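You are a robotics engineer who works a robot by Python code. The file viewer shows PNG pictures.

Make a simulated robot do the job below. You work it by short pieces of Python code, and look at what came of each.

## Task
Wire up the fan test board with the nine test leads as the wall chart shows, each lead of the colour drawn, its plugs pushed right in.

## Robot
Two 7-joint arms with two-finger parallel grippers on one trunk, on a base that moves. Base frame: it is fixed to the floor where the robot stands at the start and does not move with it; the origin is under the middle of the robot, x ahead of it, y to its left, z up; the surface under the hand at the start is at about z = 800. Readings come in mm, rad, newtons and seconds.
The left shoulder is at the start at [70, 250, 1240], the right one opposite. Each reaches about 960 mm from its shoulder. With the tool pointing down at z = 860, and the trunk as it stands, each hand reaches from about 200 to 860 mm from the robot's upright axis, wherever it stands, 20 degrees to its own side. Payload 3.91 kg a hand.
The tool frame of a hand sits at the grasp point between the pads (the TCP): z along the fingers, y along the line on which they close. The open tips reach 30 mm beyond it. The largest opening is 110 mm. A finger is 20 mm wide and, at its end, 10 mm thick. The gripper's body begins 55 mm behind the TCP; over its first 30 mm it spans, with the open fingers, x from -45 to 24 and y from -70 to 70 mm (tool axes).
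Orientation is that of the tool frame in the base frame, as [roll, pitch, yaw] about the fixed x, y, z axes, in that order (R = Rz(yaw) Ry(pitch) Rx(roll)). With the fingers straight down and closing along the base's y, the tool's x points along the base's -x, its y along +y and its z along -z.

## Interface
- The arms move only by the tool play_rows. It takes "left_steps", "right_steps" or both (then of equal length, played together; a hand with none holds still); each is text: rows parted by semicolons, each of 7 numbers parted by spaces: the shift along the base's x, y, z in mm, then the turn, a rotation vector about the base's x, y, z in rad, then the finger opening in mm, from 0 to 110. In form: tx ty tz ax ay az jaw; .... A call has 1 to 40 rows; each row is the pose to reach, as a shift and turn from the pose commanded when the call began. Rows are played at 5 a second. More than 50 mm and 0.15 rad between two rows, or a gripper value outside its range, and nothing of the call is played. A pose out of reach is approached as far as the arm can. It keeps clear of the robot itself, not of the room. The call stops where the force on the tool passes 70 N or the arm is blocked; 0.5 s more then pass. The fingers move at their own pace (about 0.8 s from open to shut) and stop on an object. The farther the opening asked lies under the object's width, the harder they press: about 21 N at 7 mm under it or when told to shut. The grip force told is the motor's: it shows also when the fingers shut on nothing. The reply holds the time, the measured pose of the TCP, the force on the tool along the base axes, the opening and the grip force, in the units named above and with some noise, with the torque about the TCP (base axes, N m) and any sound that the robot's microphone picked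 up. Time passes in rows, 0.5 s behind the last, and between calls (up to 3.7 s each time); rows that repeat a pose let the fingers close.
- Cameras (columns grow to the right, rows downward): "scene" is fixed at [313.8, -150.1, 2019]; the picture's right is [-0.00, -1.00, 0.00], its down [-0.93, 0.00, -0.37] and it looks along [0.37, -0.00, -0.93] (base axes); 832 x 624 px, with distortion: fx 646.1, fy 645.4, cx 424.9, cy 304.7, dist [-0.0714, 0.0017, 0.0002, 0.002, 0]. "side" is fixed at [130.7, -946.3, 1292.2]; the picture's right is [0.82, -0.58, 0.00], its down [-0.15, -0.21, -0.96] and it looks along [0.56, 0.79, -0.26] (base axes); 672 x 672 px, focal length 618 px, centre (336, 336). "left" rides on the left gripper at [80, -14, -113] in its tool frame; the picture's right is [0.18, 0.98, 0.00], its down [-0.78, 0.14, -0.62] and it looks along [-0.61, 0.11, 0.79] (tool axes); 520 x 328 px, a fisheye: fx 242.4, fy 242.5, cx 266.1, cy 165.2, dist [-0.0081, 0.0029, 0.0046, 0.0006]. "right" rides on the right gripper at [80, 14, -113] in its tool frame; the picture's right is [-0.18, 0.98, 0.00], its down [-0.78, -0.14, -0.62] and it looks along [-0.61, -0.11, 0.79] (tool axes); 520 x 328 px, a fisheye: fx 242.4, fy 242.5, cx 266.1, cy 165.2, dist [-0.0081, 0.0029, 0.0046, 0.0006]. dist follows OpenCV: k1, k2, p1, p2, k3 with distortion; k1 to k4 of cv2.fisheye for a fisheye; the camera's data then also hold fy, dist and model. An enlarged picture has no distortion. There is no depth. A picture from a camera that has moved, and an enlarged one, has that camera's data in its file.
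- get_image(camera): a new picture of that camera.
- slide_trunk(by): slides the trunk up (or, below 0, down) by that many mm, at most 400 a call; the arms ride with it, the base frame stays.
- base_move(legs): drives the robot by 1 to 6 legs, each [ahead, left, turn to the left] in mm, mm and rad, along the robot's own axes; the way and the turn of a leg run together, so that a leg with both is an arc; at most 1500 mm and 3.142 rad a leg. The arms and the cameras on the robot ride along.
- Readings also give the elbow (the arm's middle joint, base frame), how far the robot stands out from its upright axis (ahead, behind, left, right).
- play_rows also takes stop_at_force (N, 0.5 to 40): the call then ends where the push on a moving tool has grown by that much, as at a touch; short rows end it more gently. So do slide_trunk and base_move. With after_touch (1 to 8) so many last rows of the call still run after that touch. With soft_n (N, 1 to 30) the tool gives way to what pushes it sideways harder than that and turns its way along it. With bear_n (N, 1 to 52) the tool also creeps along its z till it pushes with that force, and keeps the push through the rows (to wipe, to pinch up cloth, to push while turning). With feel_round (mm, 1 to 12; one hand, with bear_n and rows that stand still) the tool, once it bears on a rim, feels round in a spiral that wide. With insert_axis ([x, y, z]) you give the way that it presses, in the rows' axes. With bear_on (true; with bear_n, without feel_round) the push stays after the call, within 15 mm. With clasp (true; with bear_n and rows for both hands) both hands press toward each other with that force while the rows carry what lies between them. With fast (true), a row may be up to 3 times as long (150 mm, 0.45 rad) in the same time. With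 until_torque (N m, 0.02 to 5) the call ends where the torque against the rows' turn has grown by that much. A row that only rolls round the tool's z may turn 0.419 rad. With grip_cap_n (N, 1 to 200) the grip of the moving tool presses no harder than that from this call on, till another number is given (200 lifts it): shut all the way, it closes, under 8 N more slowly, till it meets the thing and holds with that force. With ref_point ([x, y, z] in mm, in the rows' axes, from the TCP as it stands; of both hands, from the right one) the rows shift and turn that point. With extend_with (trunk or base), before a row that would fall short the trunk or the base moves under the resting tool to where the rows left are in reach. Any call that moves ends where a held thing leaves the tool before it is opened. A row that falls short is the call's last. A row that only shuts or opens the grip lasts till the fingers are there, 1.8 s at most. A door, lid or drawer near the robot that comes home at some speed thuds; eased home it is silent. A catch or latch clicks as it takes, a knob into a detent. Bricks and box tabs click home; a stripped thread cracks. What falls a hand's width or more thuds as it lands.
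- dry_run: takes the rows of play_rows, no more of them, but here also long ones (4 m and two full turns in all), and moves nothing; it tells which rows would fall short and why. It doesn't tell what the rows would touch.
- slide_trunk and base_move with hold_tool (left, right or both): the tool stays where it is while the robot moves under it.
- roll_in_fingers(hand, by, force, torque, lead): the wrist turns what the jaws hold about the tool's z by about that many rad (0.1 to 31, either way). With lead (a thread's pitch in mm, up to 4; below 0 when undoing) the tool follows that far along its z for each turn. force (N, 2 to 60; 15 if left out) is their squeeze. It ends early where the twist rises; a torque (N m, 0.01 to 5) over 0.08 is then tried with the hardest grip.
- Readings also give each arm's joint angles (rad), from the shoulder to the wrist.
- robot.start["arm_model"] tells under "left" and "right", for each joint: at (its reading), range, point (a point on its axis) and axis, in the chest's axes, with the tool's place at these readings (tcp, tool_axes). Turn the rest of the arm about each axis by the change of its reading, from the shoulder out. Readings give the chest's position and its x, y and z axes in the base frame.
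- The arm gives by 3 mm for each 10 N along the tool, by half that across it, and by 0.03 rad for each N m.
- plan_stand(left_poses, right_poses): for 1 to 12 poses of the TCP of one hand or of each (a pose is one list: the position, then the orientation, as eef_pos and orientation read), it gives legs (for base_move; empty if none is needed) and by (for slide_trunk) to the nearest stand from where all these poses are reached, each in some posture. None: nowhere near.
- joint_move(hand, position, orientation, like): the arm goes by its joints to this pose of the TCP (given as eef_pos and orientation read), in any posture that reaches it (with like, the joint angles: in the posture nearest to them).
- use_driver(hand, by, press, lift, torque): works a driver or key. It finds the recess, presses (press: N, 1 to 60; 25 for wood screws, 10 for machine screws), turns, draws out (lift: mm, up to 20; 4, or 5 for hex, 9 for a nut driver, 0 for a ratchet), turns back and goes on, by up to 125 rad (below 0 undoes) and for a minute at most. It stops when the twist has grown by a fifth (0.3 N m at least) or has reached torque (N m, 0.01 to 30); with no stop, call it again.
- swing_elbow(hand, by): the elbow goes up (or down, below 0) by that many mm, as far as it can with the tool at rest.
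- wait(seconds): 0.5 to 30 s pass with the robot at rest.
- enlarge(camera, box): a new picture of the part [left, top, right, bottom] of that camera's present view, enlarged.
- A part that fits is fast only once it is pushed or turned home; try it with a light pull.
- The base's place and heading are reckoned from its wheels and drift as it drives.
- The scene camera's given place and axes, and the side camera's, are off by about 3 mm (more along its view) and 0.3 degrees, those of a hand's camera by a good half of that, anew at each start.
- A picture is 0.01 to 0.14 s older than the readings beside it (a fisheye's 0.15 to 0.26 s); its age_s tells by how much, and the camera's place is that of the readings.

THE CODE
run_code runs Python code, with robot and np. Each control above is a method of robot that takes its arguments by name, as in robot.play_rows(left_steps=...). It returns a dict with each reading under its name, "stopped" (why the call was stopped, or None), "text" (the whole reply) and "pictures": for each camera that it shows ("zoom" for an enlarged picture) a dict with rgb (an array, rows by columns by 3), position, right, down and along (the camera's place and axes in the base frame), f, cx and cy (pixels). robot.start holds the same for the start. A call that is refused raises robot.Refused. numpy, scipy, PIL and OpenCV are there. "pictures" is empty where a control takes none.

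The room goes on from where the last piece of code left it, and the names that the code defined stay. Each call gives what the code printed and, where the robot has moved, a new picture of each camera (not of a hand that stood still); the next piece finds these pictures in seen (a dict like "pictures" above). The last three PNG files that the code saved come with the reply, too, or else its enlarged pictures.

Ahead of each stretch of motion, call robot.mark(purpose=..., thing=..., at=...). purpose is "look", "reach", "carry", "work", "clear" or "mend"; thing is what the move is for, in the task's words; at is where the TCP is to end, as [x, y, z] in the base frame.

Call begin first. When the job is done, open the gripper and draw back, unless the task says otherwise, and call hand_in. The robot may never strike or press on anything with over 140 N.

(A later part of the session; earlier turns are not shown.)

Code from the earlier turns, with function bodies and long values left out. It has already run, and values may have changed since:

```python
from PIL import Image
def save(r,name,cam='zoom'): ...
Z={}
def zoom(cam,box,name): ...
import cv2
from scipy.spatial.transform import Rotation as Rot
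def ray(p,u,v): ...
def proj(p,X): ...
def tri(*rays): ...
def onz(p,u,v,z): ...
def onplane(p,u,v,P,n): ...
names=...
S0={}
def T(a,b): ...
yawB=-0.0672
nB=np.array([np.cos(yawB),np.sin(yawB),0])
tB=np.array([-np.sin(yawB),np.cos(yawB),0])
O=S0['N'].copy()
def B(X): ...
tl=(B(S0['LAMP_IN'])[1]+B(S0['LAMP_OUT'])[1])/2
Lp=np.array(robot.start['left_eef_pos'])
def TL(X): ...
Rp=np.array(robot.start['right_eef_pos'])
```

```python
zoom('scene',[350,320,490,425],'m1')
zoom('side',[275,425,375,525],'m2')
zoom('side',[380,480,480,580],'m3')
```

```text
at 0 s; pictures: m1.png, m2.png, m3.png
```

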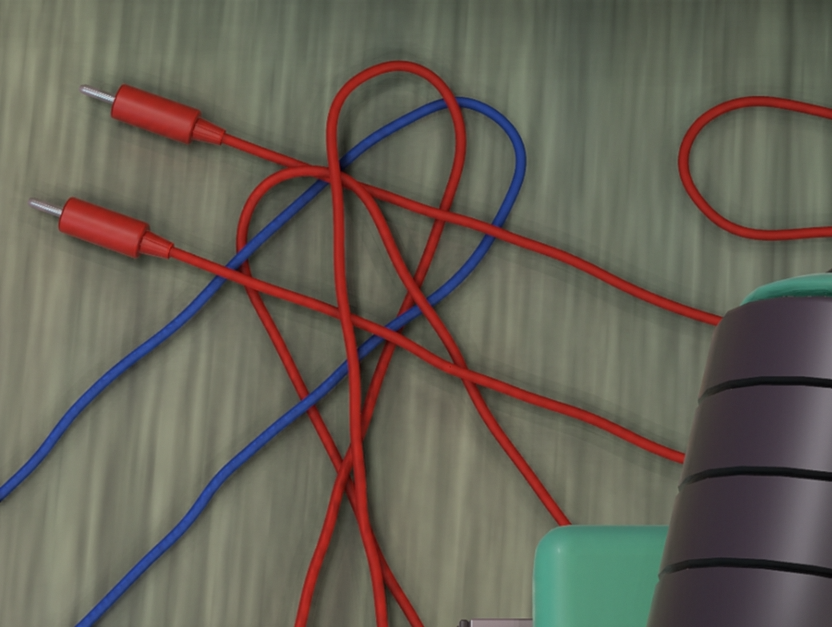

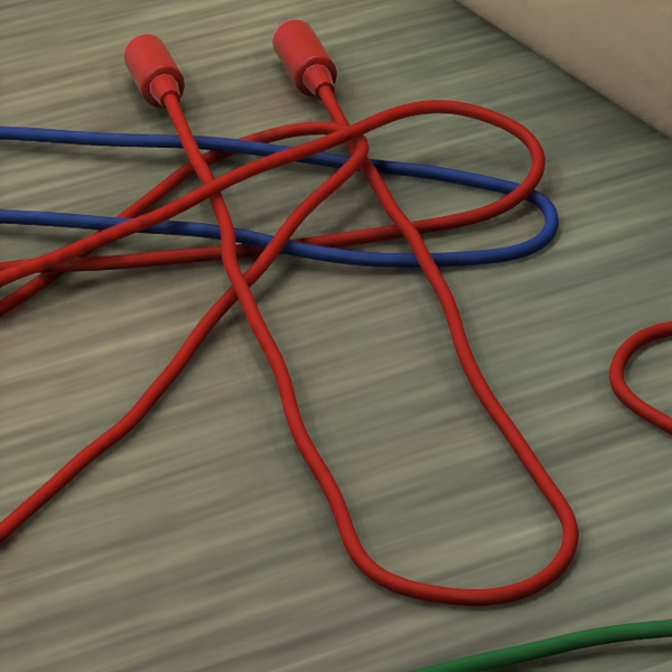

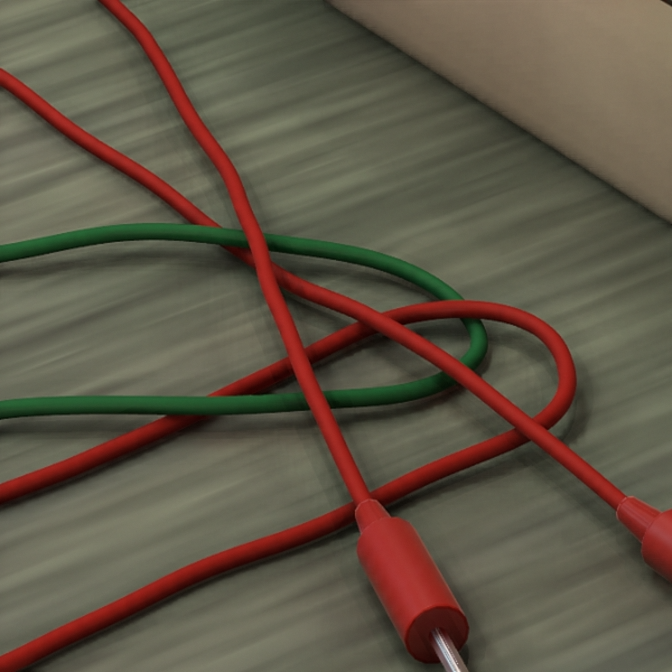

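```python
zoom('side',[115,340,285,510],'y1')
zoom('right',[120,70,230,180],'f1')
zoom('right',[150,20,400,180],'f2')
```

```text
at 0 s; pictures: y1.png, f1.png, f2.png
```

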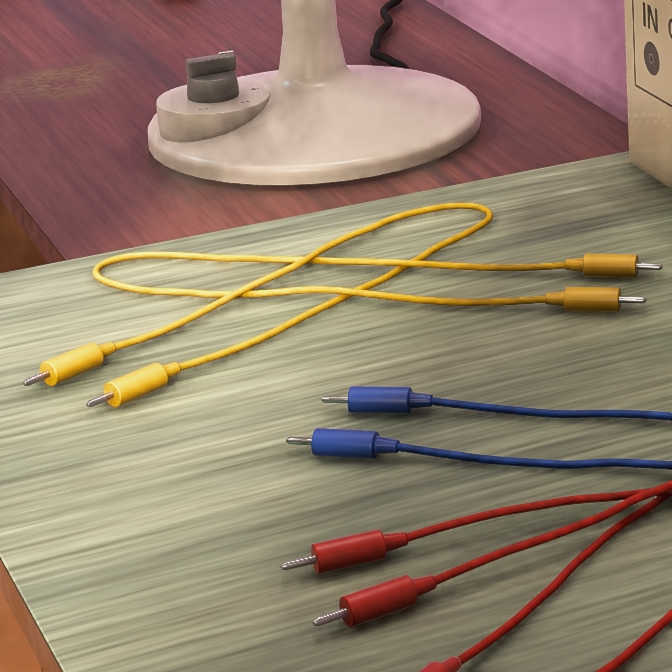

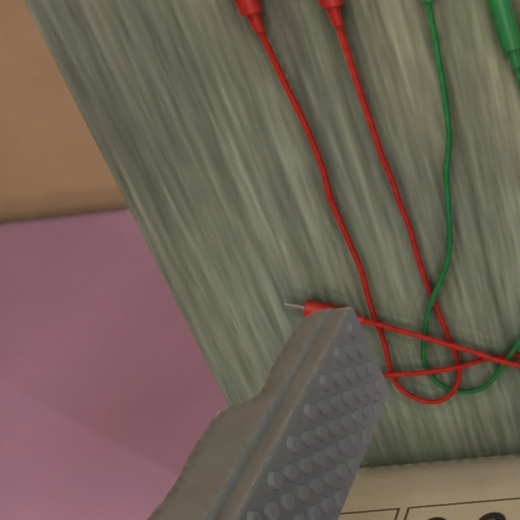

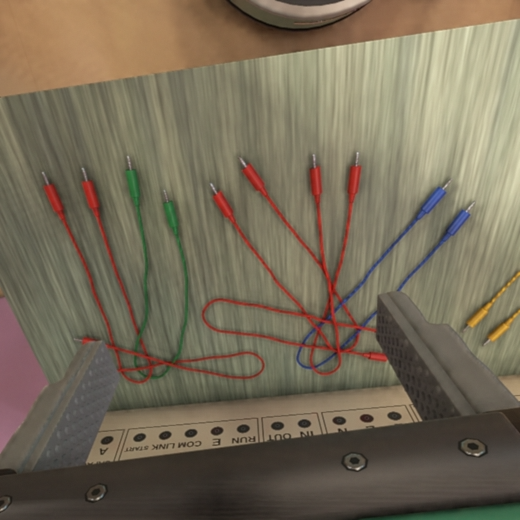

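```python
from scipy.optimize import least_squares
AM=robot.start['arm_model']
chest_p=np.array(robot.start['chest position']); chest_R=np.array(robot.start['chest axes']).T
def FK(hand,q,dz=0,full=False):
    m=AM[hand]; R=np.eye(3); t=np.zeros(3); pts=[]
    for i in range(7):
        a=np.array(m['axis'][i]); a=a/np.linalg.norm(a); p=np.array(m['point'][i])
        pts.append(R@p+t)
        Ri=Rot.from_rotvec(a*(q[i]-m['at'][i])).as_matrix()
        t=t+R@(p-Ri@p); R=R@Ri
    P=chest_R@(R@np.array(m['tcp'])+t)+chest_p+[0,0,dz]
    RR=chest_R@R@np.array(m['tool_axes']).T
    if full: return P,RR,np.array([chest_R@p+chest_p+[0,0,dz] for p in pts])
    return P,RR
def IK(hand,P,R,q0,dz=0,w=2.0):
    rg=np.array(AM[hand]['range'])
    def f(q):
        p,r=FK(hand,q,dz)
        return np.r_[p-P,300*Rot.from_matrix(r@R.T).as_rotvec(),w*(q-q0)]
    s=least_squares(f,np.clip(q0,rg[:,0]+.03,rg[:,1]-.03),bounds=(rg[:,0]+.02,rg[:,1]-.02))
    return s.x,np.linalg.norm(s.fun[:6])
def Rtool(yaw,phi,opt,roll=0):
    s,c=np.sin(phi),np.cos(phi)
    z=np.array([s,0,-c]); x=np.array([-c,0,-s]) if opt=='A' else np.array([c,0,s])
    M=np.c_[x,np.cross(z,x),z]
    return Rot.from_euler('z',yaw).as_matrix()@Rot.from_euler('x',roll).as_matrix()@M
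def Gtool(phi,opt,h=5.3):
    s,c=np.sin(phi),np.cos(phi); sg=1 if opt=='A' else -1
    return np.array([sg*(10-h*s),0,30-h*c])
# finger outline check in the hand camera
pr=Z['f1']; im=pr['rgb'].copy()
Rr=Rot.from_euler('xyz',robot.start['right_orientation']).as_matrix()
for x in(-10,10):
  for y in(-55,-65):
    for z in(30,20,0,-20):
        u=proj(pr,Rp+Rr@[x,y,z]); cv2.circle(im,(int(u[0]),int(u[1])),2,(0,255,255),-1)
Image.fromarray(im).resize((1040,1040)).save('a.png')
import itertools
rng=np.random.default_rng(0)
def sols(hand,P,R,dz=0,n=14):
    rg=np.array(AM[hand]['range']); out=[]
    for k in range(n):
        q0=np.array(AM[hand]['at']).copy(); q0[:4]+=rng.normal(0,.3,4); q0[4:]=rng.uniform(rg[4:,0],rg[4:,1])*.8
        q,e=IK(hand,P,R,q0,dz,w=.3)
        if e<1.5: out.append(q)
    return out
phi=np.radians(47)
for opt in 'AB':
  for nm,G,yaw in [('ins RUN',S0['RUN']-19.5*nB,yawB),('pick r1',[440,-398,808],np.pi),('pick ry',[626,-470,808],np.radians(-115)),('pick rf',[660,-70,808],np.radians(72))]:
    R=Rtool(yaw,phi,opt); P=np.array(G)-R@Gtool(phi,opt)
    print(opt,nm)
    for q in sols('right',P,R,n=6): print('   ',q,FK('right',q,full=True)[2][3])
```

```text
A ins RUN
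    [ 1.21  0.77 -1.59  1.58 -2.66  0.92 -1.84] [ 349.96 -514.46 1133.  ]
    [ 1.15  0.77 -1.51  1.58 -2.67  0.93 -1.89] [ 344.63 -514.2  1119.35]
    [ 1.7   0.61 -2.35  1.58  0.52 -0.69  1.84] [ 404.24 -466.74 1269.4 ]
    [ 1.67  0.63 -2.31  1.58 -2.62  0.71 -1.35] [ 400.79 -472.96 1260.93]
    [ 1.47  0.73 -1.98  1.58 -2.62  0.81 -1.6 ] [ 377.04 -502.84 1201.7 ]
A pick r1
    [ 0.92  0.9  -1.32  1.41  1.62 -1.97 -2.61] [ 281.08 -552.21 1084.7 ]
    [ 1.21  0.91 -1.78  1.41  1.83 -1.77 -2.64] [ 312.73 -553.13 1144.62]
    [ 1.44  0.85 -2.14  1.41 -1.14  1.62  0.44] [ 341.91 -539.08 1192.04]
    [ 1.27  0.9  -1.86  1.41 -1.28  1.74  0.49] [ 318.98 -551.22 1155.38]
A pick ry
    [ 1.41  0.55 -2.15  1.05 -1.81  1.63 -0.53] [ 411.99 -445.71 1174.71]
    [ 1.28  0.6  -1.84  1.05  1.1  -1.76  2.56] [ 392.51 -461.51 1135.85]
    [ 0.65  0.24 -0.19  1.05  2.66  1.99 -1.3 ] [ 321.14 -340.75  942.64]
    [ 1.23  0.61 -1.75  1.05  1.03 -1.79  2.54] [ 387.   -463.85 1124.28]
    [ 0.65  0.22 -0.17  1.05 -0.51 -1.98  1.82] [ 321.14 -335.31  941.04]
A pick rf
    [ 1.61  0.4  -2.47  1.41  0.51  0.28  1.04] [ 442.33 -394.03 1237.34]
    [ 0.98  0.61 -1.39  1.41  1.67 -0.65 -0.78] [ 352.27 -463.16 1053.96]
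    [ 0.81  0.56 -1.1   1.41  1.49 -0.81 -0.77] [ 326.68 -447.96 1006.08]
    [ 1.58  0.43 -2.4   1.41 -2.84 -0.26 -1.94] [ 437.62 -405.21 1226.81]
    [ 1.58  0.43 -2.4   1.41 -2.84 -0.26 -1.94] [ 437.62 -405.21 1226.81]
    [ 0.89  0.59 -1.23  1.41 -1.57  0.73  2.37] [ 338.4  -456.65 1027.82]
B ins RUN
    [ 0.99  0.75 -1.27  1.58 -2.7   0.99  1.11] [ 328.48 -508.24 1077.74]
    [ 1.22  0.77 -1.6   1.58  0.49 -0.91 -1.84] [ 350.97 -514.41 1135.57]
    [ 1.29  0.76 -1.71  1.58  0.5  -0.88 -1.77] [ 358.45 -513.15 1154.68]
    [ 1.34  0.76 -1.78  1.58  0.51 -0.87 -1.73] [ 362.94 -511.61 1166.08]
    [ 0.66  0.57 -0.71  1.58 -2.84  1.12  0.74] [ 290.07 -455.27  976.67]
B pick r1
    [ 1.22  0.91 -1.78  1.41 -1.32  1.77 -2.65] [ 312.88 -553.11 1144.92]
    [ 1.24  0.9  -1.83  1.41 -1.3   1.76 -2.65] [ 316.23 -552.14 1150.71]
    [ 1.14  0.91 -1.67  1.41 -1.37  1.82 -2.63] [ 304.66 -554.69 1130.32]
    [ 1.31  0.89 -1.93  1.41 -1.25  1.71 -2.66] [ 323.88 -549.28 1163.55]
B pick ry
    [ 1.12  0.62 -1.5   1.05 -2.3   1.87  2.48] [ 372.58 -465.45 1092.74]
    [ 1.56  0.43 -2.55  1.05 -1.49  1.43  2.63] [ 437.26 -405.26 1219.42]
    [ 1.29  0.6  -1.87  1.05  1.12 -1.74 -0.57] [ 394.71 -460.34 1140.46]
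    [ 0.65  0.18 -0.09  1.05  2.54  1.96  1.78] [ 321.32 -321.75  937.67]
    [ 1.35  0.58 -1.99  1.05  1.22 -1.69 -0.55] [ 402.39 -455.   1156.02]
B pick rf
    [ 1.36  0.57 -2.    1.41  2.32 -0.33  2.07] [ 405.15 -451.29 1158.13]
    [ 1.05  0.62 -1.5   1.41 -1.39  0.58 -0.79] [ 362.12 -465.43 1072.82]
    [ 1.43  0.53 -2.13  1.41 -0.53  0.28 -1.28] [ 416.47 -439.84 1181.53]
    [ 0.89  0.59 -1.24  1.41  1.58 -0.73  2.37] [ 339.37 -457.18 1029.59]
    [ 1.51  0.49 -2.26  1.41 -0.16  0.25 -1.58] [ 427.04 -425.13 1203.85]
    [ 0.9   0.59 -1.26  1.41 -1.55  0.71 -0.77] [ 341.31 -458.32 1033.25]
at 0 s; pictures: a.png
```

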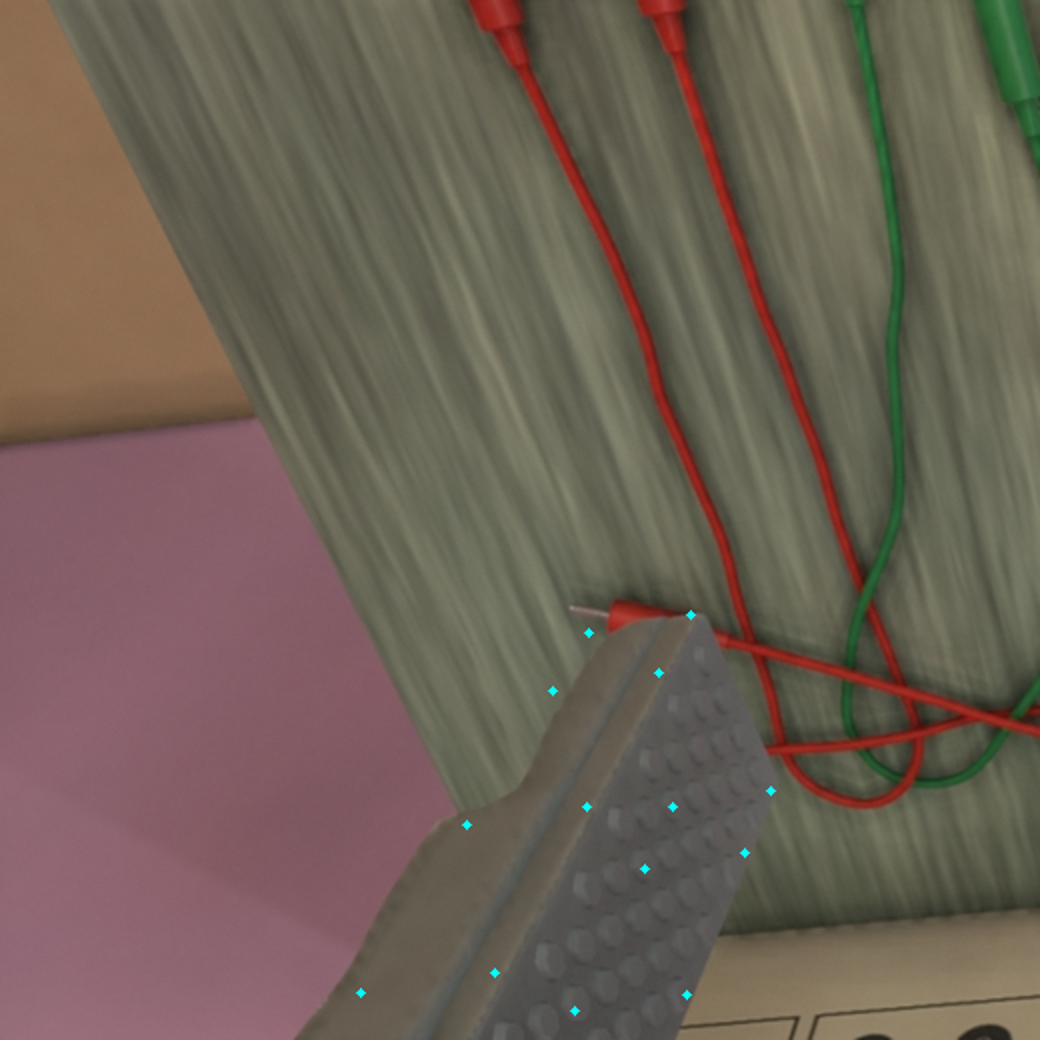

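```python
lib=r'''
from scipy.interpolate import PchipInterpolator
ZT=803.0
def RU(psi,phi,rho=0): return Rtool(psi,phi,'A',rho)
def GU(phi,h=5.3): return Gtool(abs(phi),'A' if phi>=0 else 'B',h)
def box_pts(lo,hi,n=4):
    g=[np.linspace(a,b,max(2,int(abs(b-a)/10)+1)) for a,b in zip(lo,hi)]
    return np.array(np.meshgrid(*g)).reshape(3,-1).T
def hand_parts(hand,jaw):
    sy=14 if hand=='right' else -14
    return {'body':box_pts([-26,-60,-107],[26,60,-55]),'box':box_pts([-45,-21,-107],[-25,21,-66]),
      'cam':np.vstack([box_pts([72,sy-18,-140],[106,sy+18,-108]),box_pts([25,sy-8,-132],[72,sy+8,-116])]),
      'flange':box_pts([-33,-33,-160],[33,33,-107]),
      'fing':np.vstack([box_pts([-10,jaw/2,-55],[10,jaw/2+10,30]),box_pts([-10,-jaw/2-10,-55],[10,-jaw/2,30])])}
def sdf_board(X):
    X=np.atleast_2d(X); d=-(X-O)@nB; t=(X-O)@tB; z=X[:,2]
    def bx(t0,t1,z0,z1,D): 
        q=np.c_[np.maximum(t0-t,t-t1),np.maximum(z0-z,z-z1),d-D]
        return np.linalg.norm(np.maximum(q,0),axis=1)+np.minimum(q.max(1),0)
    def cy(t0,z0,r,D):
        q=np.c_[np.hypot(t-t0,z-z0)-r,d-D]
        return np.linalg.norm(np.maximum(q,0),axis=1)+np.minimum(q.max(1),0)
    L={'face':bx(-445,403,700,1110,0),'wall':d+65,'lamp':cy(342,1019,30,82),'switch':bx(230,267,992,1046,19),'meter':bx(118,192,987,1052,17),'supply':bx(0,82,984,1054,22),
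       'reg':bx(-105,-41,985,1053,13),'knob':cy(-73,1019,16,28),'stator':cy(-228,1019,74,27),'shaft':cy(-228,1019,9,56),'cap':bx(-400,-366,985,1053,33)}
    for s in INS: L['plug '+s]=cy((S[s]-O)@tB,S[s][2],6,42)
    return L
def clearance(hand,P,R,jaw,skip=()):
    out=[]
    parts=hand_parts(hand,jaw)
    for k,pts in list(parts.items())+[('wrist',np.array([[0,0,-190.]]))]:
        X=P+pts@R.T; r=57 if k=='wrist' else 0
        for o,v in sdf_board(X).items():
            if o not in skip: out.append((round(float(v.min()-r),1),k,o))
        out.append((round(float(X[:,2].min()-ZT-r),1),k,'table'))
    return sorted(out)
def pose_of(w): return np.array(w[:3],float),RU(*w[3:6])
def spline(ws,vmax=42,wmax=0.135,ease=True,minrows=1):
    # ws: rows of x y z psi phi rho jaw ; first is the present pose
    ws=np.array(ws,float)
    def cost(a,b):
        return max(np.linalg.norm(a[:3]-b[:3])/vmax,np.linalg.norm(np.abs(a[3:6]-b[3:6]))/wmax,1e-3)
    s=np.r_[0,np.cumsum([cost(a,b)**0.8+0.3 for a,b in zip(ws[:-1],ws[1:])])]
    f=PchipInterpolator(s,ws); ss=np.linspace(0,s[-1],600); D=f(ss)
    c=np.r_[0,np.cumsum([max(np.linalg.norm(a[:3]-b[:3])/vmax,Rot.from_matrix(RU(*a[3:6])@RU(*b[3:6]).T).magnitude()/wmax,1e-6) for a,b in zip(D[:-1],D[1:])])]
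    Ltot=c[-1]
    if ease and Ltot>2.5:
        n=int(np.ceil(Ltot-1.0-1.0))
        st=np.r_[0.35,0.7,np.ones(max(n,0)),0.65,0.3]
    else: st=np.ones(max(minrows,int(np.ceil(Ltot))))
    u=np.cumsum(st)/st.sum()*Ltot
    return f(np.interp(u,c,ss))
def rows_txt(path,P0,R0):
    out=[]
    for w in path:
        P,R=pose_of(w); rv=Rot.from_matrix(R@R0.T).as_rotvec()
        out.append(' '.join('%.2f'%x for x in P-P0)+' '+' '.join('%.4f'%x for x in rv)+' %.1f'%np.clip(w[6],0,110))
    return '; '.join(out)
def meas(r,hand): return np.array(r[hand+'_eef_pos']),Rot.from_euler('xyz',r[hand+'_orientation']).as_matrix()
def check(hand,path,skip=(),n=4):
    best={}
    for i,w in enumerate(path):
        for v,k,o in clearance(hand,*pose_of(w),w[6],skip)[:6]:
            if (k,o) not in best or v<best[(k,o)][0]: best[(k,o)]=(v,i)
    print('clear:',sorted([(v,k,o,i) for (k,o),(v,i) in best.items()])[:n])
def dry(hand,path):
    P0,R0=pose_of(CUR[hand])
    if len(path)>40: path=path[np.linspace(0,len(path)-1,40).round().astype(int)]
    r=robot.dry_run(**{hand+'_steps':rows_txt(path,P0,R0)}); print('dry:',r['text']); return r
def report(r,hand):
    P,R=meas(r,hand); Pc,Rc=pose_of(CUR[hand])
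    print('t',r['time'],'stopped',r['stopped'],'| P',P,'err',P-Pc,'rot err mrad',1000*Rot.from_matrix(R@Rc.T).as_rotvec(),'F',r[hand+'_force'],'M',r[hand+'_moment'],'w',r[hand+'_width'],'g',r[hand+'_grasp_force'])
    print('   q',r[hand+'_joint angles'],'elbow',r[hand+'_elbow'],'trunk',r['trunk travel left (down, up)'])
    for l in r['text'].split('\n'):
        if not any(l.startswith(k) for k in('time','left_','right_','trunk','robot x','stands','chest')): print('   >',l)
def play(hand,path,quiet=False,**kw):
    global LAST
    path=np.array(path,float)
    for i in range(0,len(path),40):
        seg=path[i:i+40]; P0,R0=pose_of(CUR[hand])
        r=robot.play_rows(**{hand+'_steps':rows_txt(seg,P0,R0)},**kw); LAST=r; LOG.append(r['text'])
        CUR[hand]=seg[-1].copy()
        if r['stopped'] or 'bear_n' in kw:
            P,R=meas(r,hand); CUR[hand][:3]=P
            break
    if not quiet: report(r,hand)
    return r
def grasp_w(tip,yaw,phi,zc,jaw,back=33.5,wrap=0):
    # tip: pin tip (x,y); yaw: hand heading along the plug; phi signed (B<0); zc: height of the finger's lowest corner
    psi=yaw+(np.pi if phi<0 else 0)+wrap*2*np.pi
    G=np.array([tip[0],tip[1],0])-back*np.array([np.cos(yaw),np.sin(yaw),0]); G[2]=zc+5.3
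    return np.r_[G-RU(psi,phi)@GU(phi),psi,phi,0,jaw]
'''
exec(lib)
S=dict(S0); INS=[]; LOG=[]
CUR={'left':np.r_[robot.start['left_eef_pos'],0,0,0,110.],'right':np.r_[robot.start['right_eef_pos'],0,0,0,110.]}
tip=np.array([612.6,-500.9]); tail=np.array([633.6,-454.0]); yaw=np.arctan2(*(tip-tail)[::-1]); print(np.degrees(yaw))
Gc=tip+33.5*(tail-tip)/np.linalg.norm(tail-tip)
y2=yaw+np.radians(9); ph=np.radians(45)
g=grasp_w(Gc,y2,ph,ZT+1,30,back=0); print(g)
print(clearance('right',*pose_of(g),30)[:6])
pre=g+[0,0,35,0,0,0,0]
mid=(pre+CUR['right'])/2; mid[0]=520
path=spline([CUR['right'],mid,pre+[-15,-5,40,0,0,0,0],pre]); print(len(path)); check('right',path)
dry('right',np.vstack([path,g]))
```

```text
-114.1209831194426
[ 629.98 -456.67  832.28   -1.83    0.79    0.     30.  ]
[(1.0, 'fing', 'table'), (11.1, 'wrist', 'shaft'), (21.1, 'wrist', 'stator'), (30.7, 'cam', 'table'), (48.1, 'wrist', 'face'), (48.9, 'flange', 'stator')]
19
clear: [(-4.8, 'wrist', 'shaft', 18), (21.1, 'wrist', 'stator', 18), (31.0, 'flange', 'shaft', 17), (34.2, 'body', 'stator', 17)]
dry: every row is in reach
at 0 s; pictures: scene, side
```

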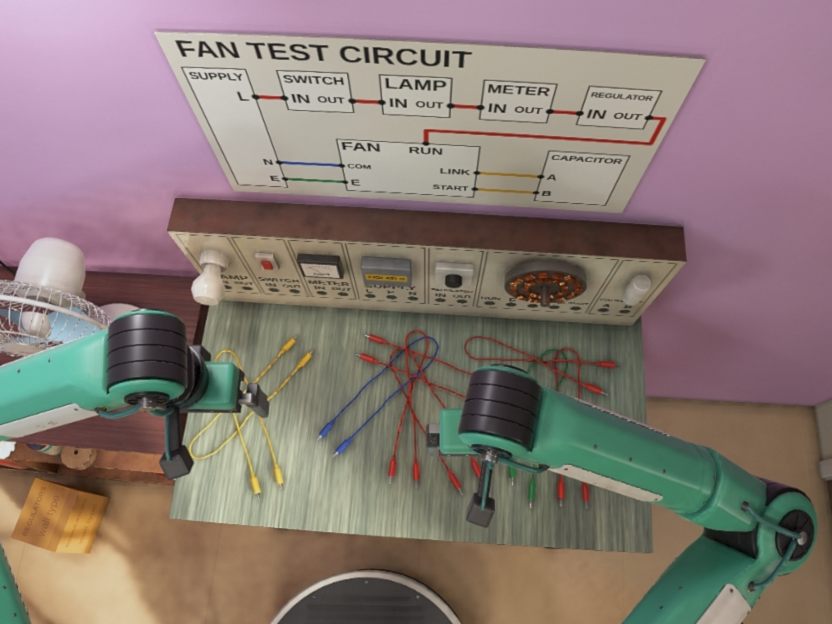

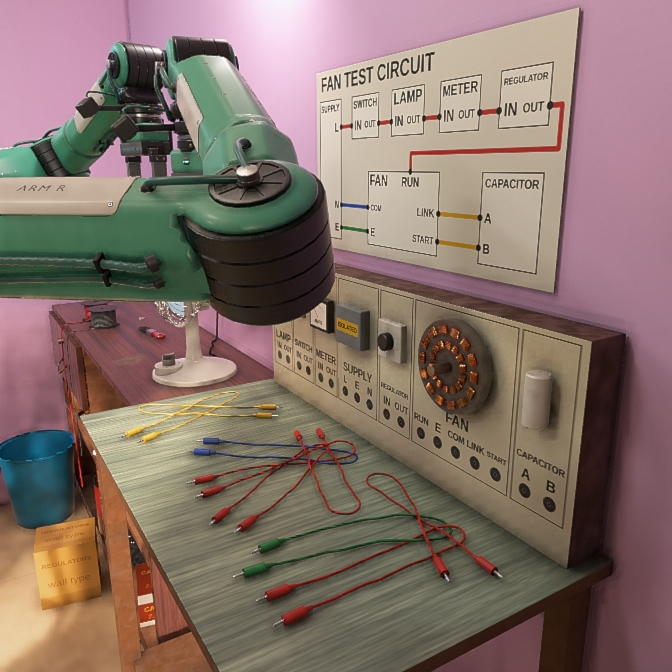

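```python
ph=np.radians(46)
g=grasp_w(Gc,yaw+np.radians(11),ph,ZT+1,30,back=0)
pre=grasp_w(Gc,yaw+np.radians(20),ph,ZT+26,32,back=0)
print(clearance('right',*pose_of(g),30)[:3])
mid=(pre+CUR['right'])/2; mid[0]=520
path=spline([CUR['right'],mid,pre+[-20,0,50,0.12,-0.05,0,4],pre]); check('right',path)
robot.mark(purpose='reach',thing='red test lead, first plug',at=g[:3].tolist())
r=play('right',path)
```

```text
[(1.0, 'fing', 'table'), (17.1, 'wrist', 'shaft'), (25.7, 'wrist', 'stator')]
clear: [(26.0, 'fing', 'table', 15), (26.3, 'wrist', 'shaft', 15), (48.3, 'body', 'stator', 15), (49.4, 'wrist', 'stator', 15)]
t 4.3 stopped None | P [ 627.3 -456.8  857.9] err [-0.04 -1.07  0.87] rot err mrad [4.16 4.31 2.39] F [0.3, -0.2, 0.2] M [-0.01, 0.0, 0.02] w 32.0 g 0.2
   q [1.157, 0.773, -1.573, 1.381, -2.402, 1.785, -0.813] elbow [344.4, -515.4, 1121.2] trunk [-675.0, 265.0]
   > right joints allow a turn about the tool's z of: [4.014, -2.269]
at 4 s; pictures: scene, right, side
```

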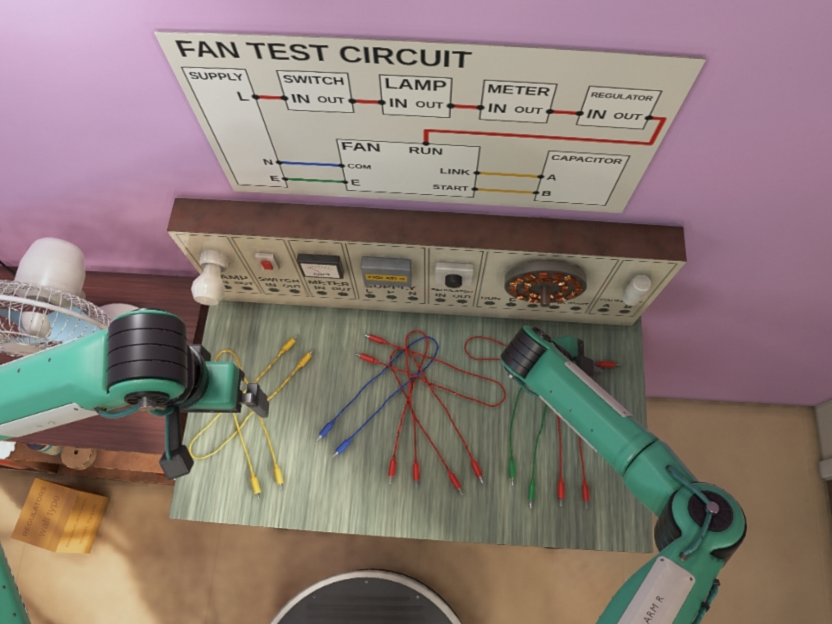

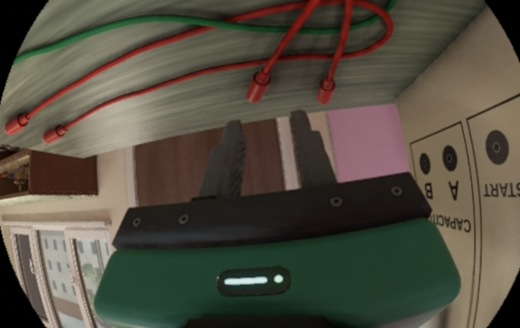

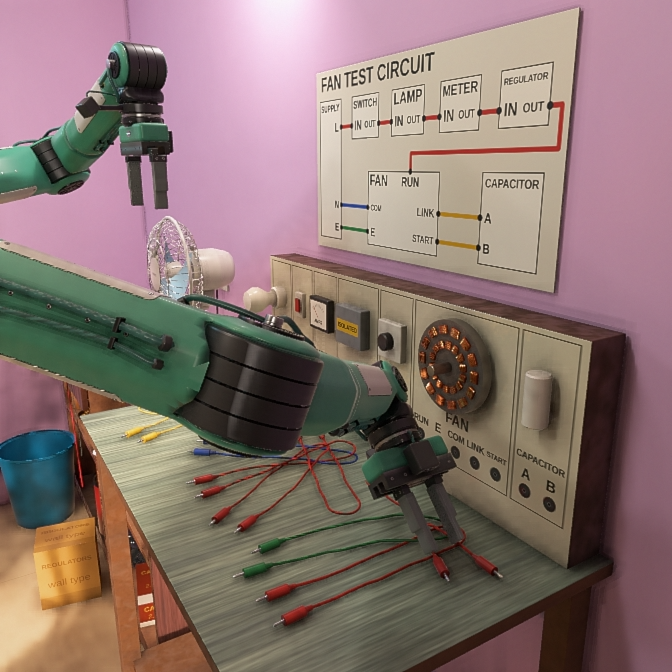

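```python
R1=r
def overlay(name,pts,out=None,col=(0,255,255),scale=1):
    p=Z[name]; im=cv2.resize(p['rgb'],None,fx=scale,fy=scale,interpolation=cv2.INTER_CUBIC).copy()
    for X in pts:
        u=(proj(p,X)+0.5)*scale-0.5; cv2.drawMarker(im,(int(round(u[0])),int(round(u[1]))),col,cv2.MARKER_CROSS,7,1)
    Image.fromarray(im).save((out or name)+'.png')
def tips(r,hand,w=None):
    P,R=meas(r,hand); w=w or r[hand+'_width']
    return [P+R@[x,y,30] for x in(10,-10) for y in(w/2,-w/2)]
zoom('side',[385,490,497,602],'k1'); overlay('k1',tips(r,'right'))
zoom('right',[215,45,345,175],'k2'); overlay('k2',tips(r,'right'),scale=1.6)
zoom('right',[400,100,520,220],'k3')
print([proj(Z['k1'],X) for X in tips(r,'right')]); print([proj(Z['k2'],X) for X in tips(r,'right')])
print({k:v for k,v in Z['k2'].items() if k!='rgb'})
```

```text
[array([398.75, 346.9 ]), array([280.17, 394.01]), array([447.89, 320.3 ]), array([327.94, 367.81])]
[array([276.03, 296.18]), array([105.06, 324.69]), array([288.89, 388.87]), array([129.73, 413.48])]
{'position': array([ 651.7, -320.6,  879.7]), 'right': array([ 0.97, -0.19,  0.12]), 'down': array([-0.14, -0.09,  0.99]), 'along': array([-0.18, -0.98, -0.12]), 'f': 856.8, 'cx': 201.3, 'cy': 484.0, 'age_s': 0.241}
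at 4 s; pictures: k1.png, k2.png, k3.png
```

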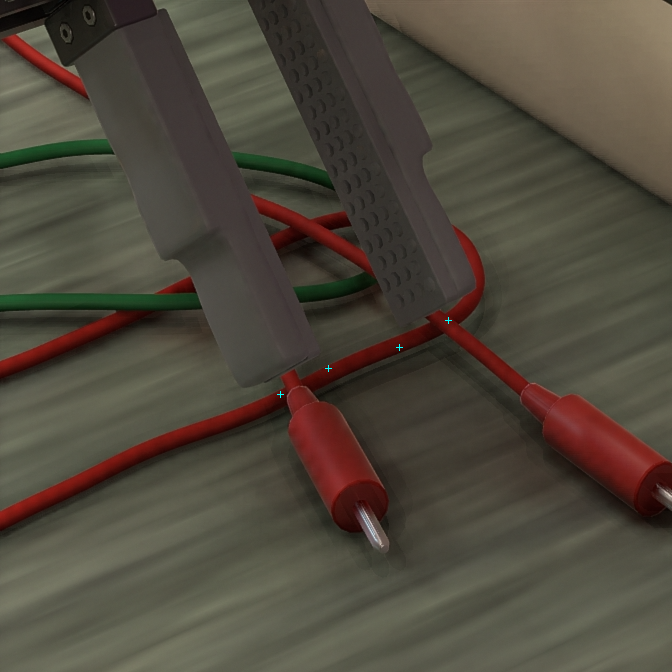

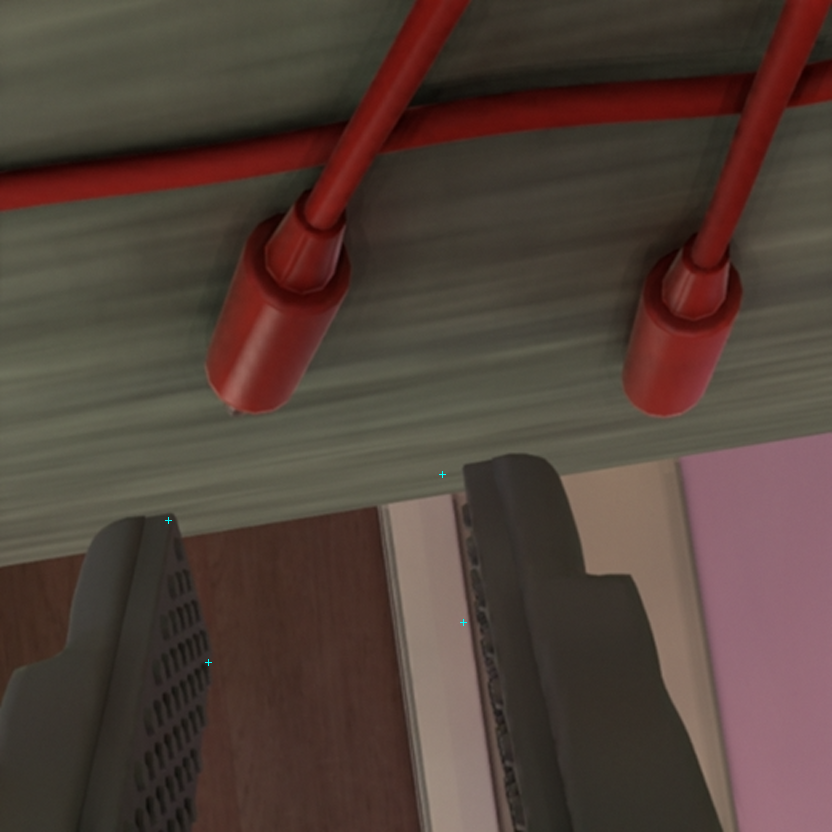

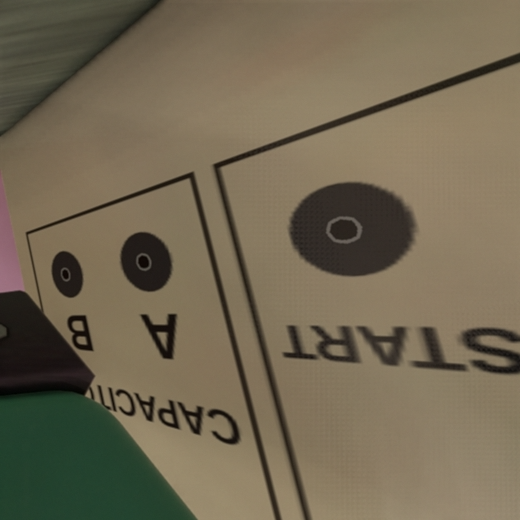

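```python
def crop(name,box,scale,out,pts=(),gain=1.0):
    p=Z[name]; a=p['rgb'][box[1]:box[3],box[0]:box[2]].astype(float)*gain
    im=cv2.resize(np.clip(a,0,255).astype(np.uint8),None,fx=scale,fy=scale,interpolation=cv2.INTER_CUBIC)
    q=dict(p); q['rgb']=im.copy(); q['f']=p['f']*scale; q['cx']=(p['cx']-box[0]+.5)*scale-.5; q['cy']=(p['cy']-box[1]+.5)*scale-.5
    Z[out]=q; CAM[out]=CAM.get(name); overlay(out,pts)
CAM={}
_zoom=zoom
def zoom(cam,box,name):
    p=_zoom(cam,box,name); CAM[name]=cam; return p
for n in ['s1','s2','s3','p1','p2','p3','l2','l3','h1','m2','m3','y1','k1']: CAM[n]='side'
for n in ['c1','c2','c3','q1','q2','q3','l1','h2','m1']: CAM[n]='scene'
for n in ['h3','f1','f2','k2','k3']: CAM[n]='right'
crop('k1',[210,230,500,420],3,'k1c',gain=1.7)
zoom('side',[110,140,190,220],'k4'); overlay('k4',tips(R1,'left'))
zoom('left',[20,0,260,200],'k5')
print([proj(Z['k4'],X) for X in tips(R1,'left')])
```

```text
[array([197.63, 554.6 ]), array([379.37, 583.05]), array([292.18, 551.33]), array([480.04, 579.18])]
at 4 s; pictures: k1c.png, k4.png, k5.png
```

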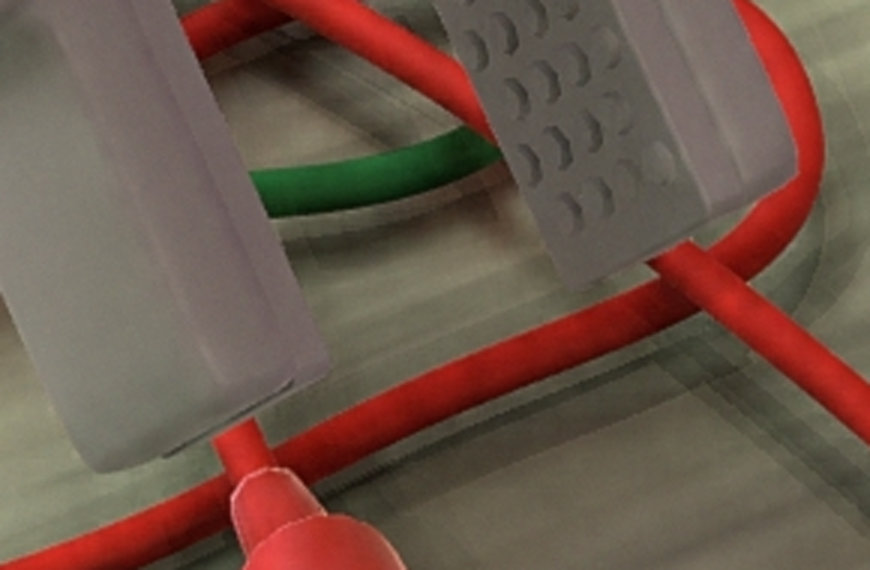

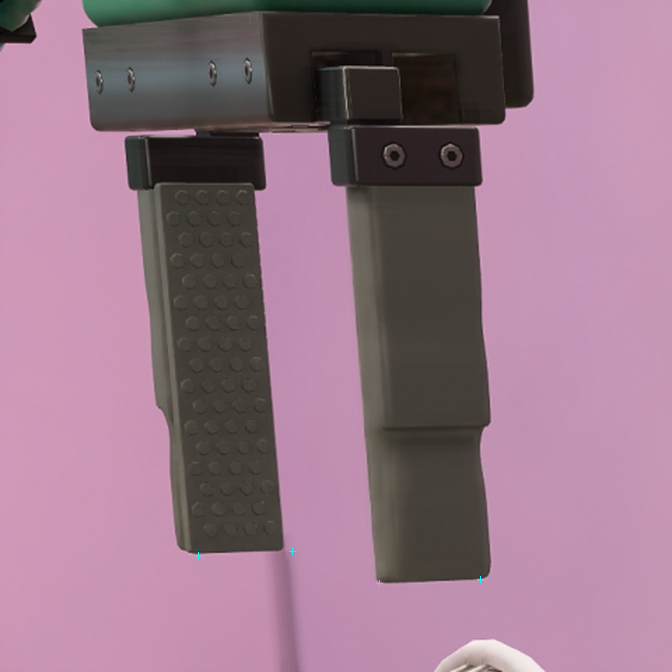

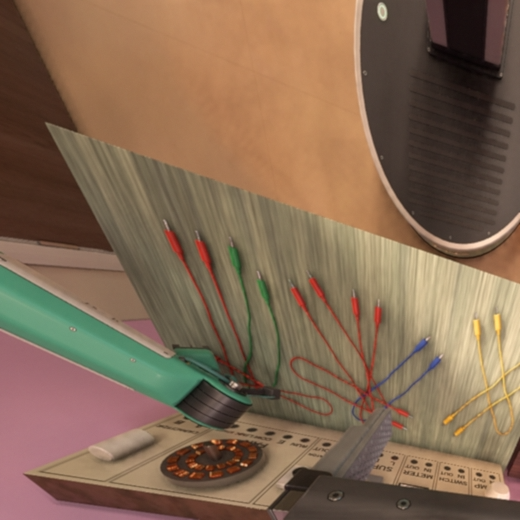

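```python
zoom('left',[110,0,250,100],'k6')
zoom('left',[230,0,370,140],'k7')
zoom('scene',[210,325,370,510],'k8')
def det_socket(p,X,rad=17,px=6,dbg=None):
    g=np.arange(-rad,rad+1e-6,1/px); tt,zz=np.meshgrid(g,g)
    Pts=X+tt.reshape(-1,1)*tB+zz.reshape(-1,1)*np.array([0,0,1.])
    uv=proj(p,Pts).astype(np.float32)
    H,W=p['rgb'].shape[:2]
    im=cv2.remap(p['rgb'],uv[:,0].reshape(tt.shape),uv[:,1].reshape(tt.shape),cv2.INTER_LINEAR).astype(float)
    gr=im.mean(2); lo,hi=np.percentile(gr,10),np.percentile(gr,75)
    m=(gr<(lo+hi)/2).astype(np.uint8)
    cs,_=cv2.findContours(m,cv2.RETR_EXTERNAL,cv2.CHAIN_APPROX_NONE)
    if not cs: return None
    c=max(cs,key=cv2.contourArea)
    if len(c)<20: return None
    (cx,cy),(a,b),_=cv2.fitEllipse(c)
    A=cv2.contourArea(c)/px**2
    if not(17<a/px<23 and 17<b/px<23 and 260<A<370): return None
    Xc=X+(cx/px-rad)*tB+np.array([0,0,cy/px-rad])
    u=proj(p,Xc)
    if not(0<u[0]<W and 0<u[1]<H): return None
    return u,Xc-X,(a/px,b/px)
for nm in ['s1','s2','s3','c1','c2','c3','k3','f2']:
    for s in names:
        u=proj(Z[nm],S[s]); H,W=Z[nm]['rgb'].shape[:2]
        if 0<u[0]<W and 0<u[1]<H and (S[s]-Z[nm]['position'])@Z[nm]['along']>0:
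            d=det_socket(Z[nm],S[s]); 
            if d: print(nm,s,d[0],d[1],np.round(d[2],1))
```

```text
s1 LAMP_IN [ 88.63 178.29] [ 0.46  6.87 -2.84] [19.7 20.3]
s1 LAMP_OUT [137.74 205.65] [ 0.43  6.36 -2.68] [19.8 20.3]
s1 SW_IN [204.48 243.04] [ 0.39  5.83 -2.75] [19.9 20.4]
s1 SW_OUT [259.59 273.51] [ 0.36  5.39 -2.65] [19.5 20. ]
s1 MET_IN [334.57 314.88] [ 0.34  5.12 -2.41] [19.7 20.2]
s1 MET_OUT [396.59 349.37] [ 0.32  4.8  -2.35] [19.7 20.2]
s1 L [481.71 396.69] [ 0.29  4.25 -2.15] [19.7 20.2]
s1 E [552.15 435.83] [ 0.27  3.95 -2.12] [19.7 20.2]
s1 N [626.82 477.31] [ 0.26  3.79 -2.08] [19.7 20.1]
s2 REG_IN [ 99.49 204.32] [ 0.24  3.53 -2.07] [19.7 20.2]
s2 REG_OUT [185.5  252.16] [ 0.22  3.21 -2.08] [19.7 20.1]
s2 RUN [304.71 318.36] [ 0.2   2.92 -1.95] [19.7 20.2]
s2 FE [404.68 373.83] [ 0.18  2.63 -1.68] [19.7 20.2]
s2 COM [511.92 433.43] [ 0.16  2.42 -1.62] [19.7 20.2]
s2 LINK [627.13 497.44] [ 0.15  2.18 -1.69] [19.4 19.6]
s3 LINK [ 87.12 257.42] [ 0.15  2.18 -1.69] [19.7 20.2]
s3 START [211.36 326.42] [ 0.14  2.06 -1.57] [19.7 20.2]
s3 A [386.54 423.86] [ 0.12  1.82 -1.61] [19.7 20.1]
s3 B [535.27 506.46] [ 0.12  1.73 -1.6 ] [19.7 19.9]
c1 LAMP_OUT [208.39 304.31] [-0.23 -3.41  8.04] [18.9 19.9]
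c1 SW_IN [356.59 313.31] [-0.2  -2.93  7.88] [19. 20.]
c1 SW_OUT [472.27 320.33] [-0.18 -2.67  7.63] [19.2 19.9]
c1 MET_IN [621.61 329.42] [-0.15 -2.28  7.43] [19.3 20. ]
c1 MET_OUT [737.71 336.55] [-0.14 -2.03  7.12] [19.3 20. ]
c2 L [112.34 317.63] [-0.12 -1.73  7.09] [19.4 20. ]
c2 E [230.45 324.86] [-0.09 -1.34  7.02] [19.3 20. ]
c2 N [348.87 332.15] [-0.08 -1.22  6.48] [19.4 19.9]
c2 REG_IN [500.92 341.47] [-0.06 -0.84  6.12] [19.3 20. ]
c2 REG_OUT [619.78 348.75] [-0.04 -0.58  5.99] [19.4 19.9]
c2 RUN [773.21 358.18] [-0.04 -0.55  5.52] [19.3 20. ]
c3 FE [115.61 310.28] [-0.02 -0.24  5.95] [19.3 19.9]
c3 COM [234.4  317.52] [-0.01 -0.12  5.82] [19.4 20. ]
c3 START [472.15 332.11] [-0.   -0.04  5.17] [19.3 20. ]
c3 A [625.91 341.59] [0.01 0.19 4.98] [19.4 20. ]
c3 B [744.96 348.89] [0.03 0.49 4.91] [19.4 19.8]
k3 START [344.73 229.34] [ 0.09  1.39 -4.84] [19.6 20. ]
k3 A [144.05 261.45] [ 0.14  2.13 -5.37] [19.5 19.7]
k3 B [ 66.07 273.91] [ 0.19  2.87 -5.79] [19.3 19.4]
f2 L [394.1 415.8] [ 0.31  4.65 -9.12] [17.7 19.9]
f2 E [366.33 418.1 ] [ 0.3   4.42 -9.24] [17.3 20. ]
f2 N [338.83 420.46] [ 0.27  3.96 -9.27] [17.4 20.1]
f2 REG_IN [303.98 423.43] [ 0.24  3.63 -9.34] [17.2 20. ]
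f2 REG_OUT [277.07 425.71] [ 0.22  3.33 -9.36] [17.2 20.2]
f2 RUN [242.84 428.6 ] [ 0.19  2.79 -9.41] [17.2 20.3]
f2 FE [216.54 430.81] [ 0.18  2.72 -9.18] [17.6 19.9]
f2 COM [190.46 433.  ] [ 0.16  2.43 -9.23] [17.4 19.9]
f2 LINK [164.64 435.23] [ 0.14  2.03 -9.27] [17.4 19.8]
f2 START [139.08 437.36] [ 0.12  1.72 -9.33] [17.3 19.9]
f2 A [106.45 440.13] [ 0.1   1.49 -9.39] [17.2 20.1]
at 4 s; pictures: k6.png, k7.png, k8.png
```

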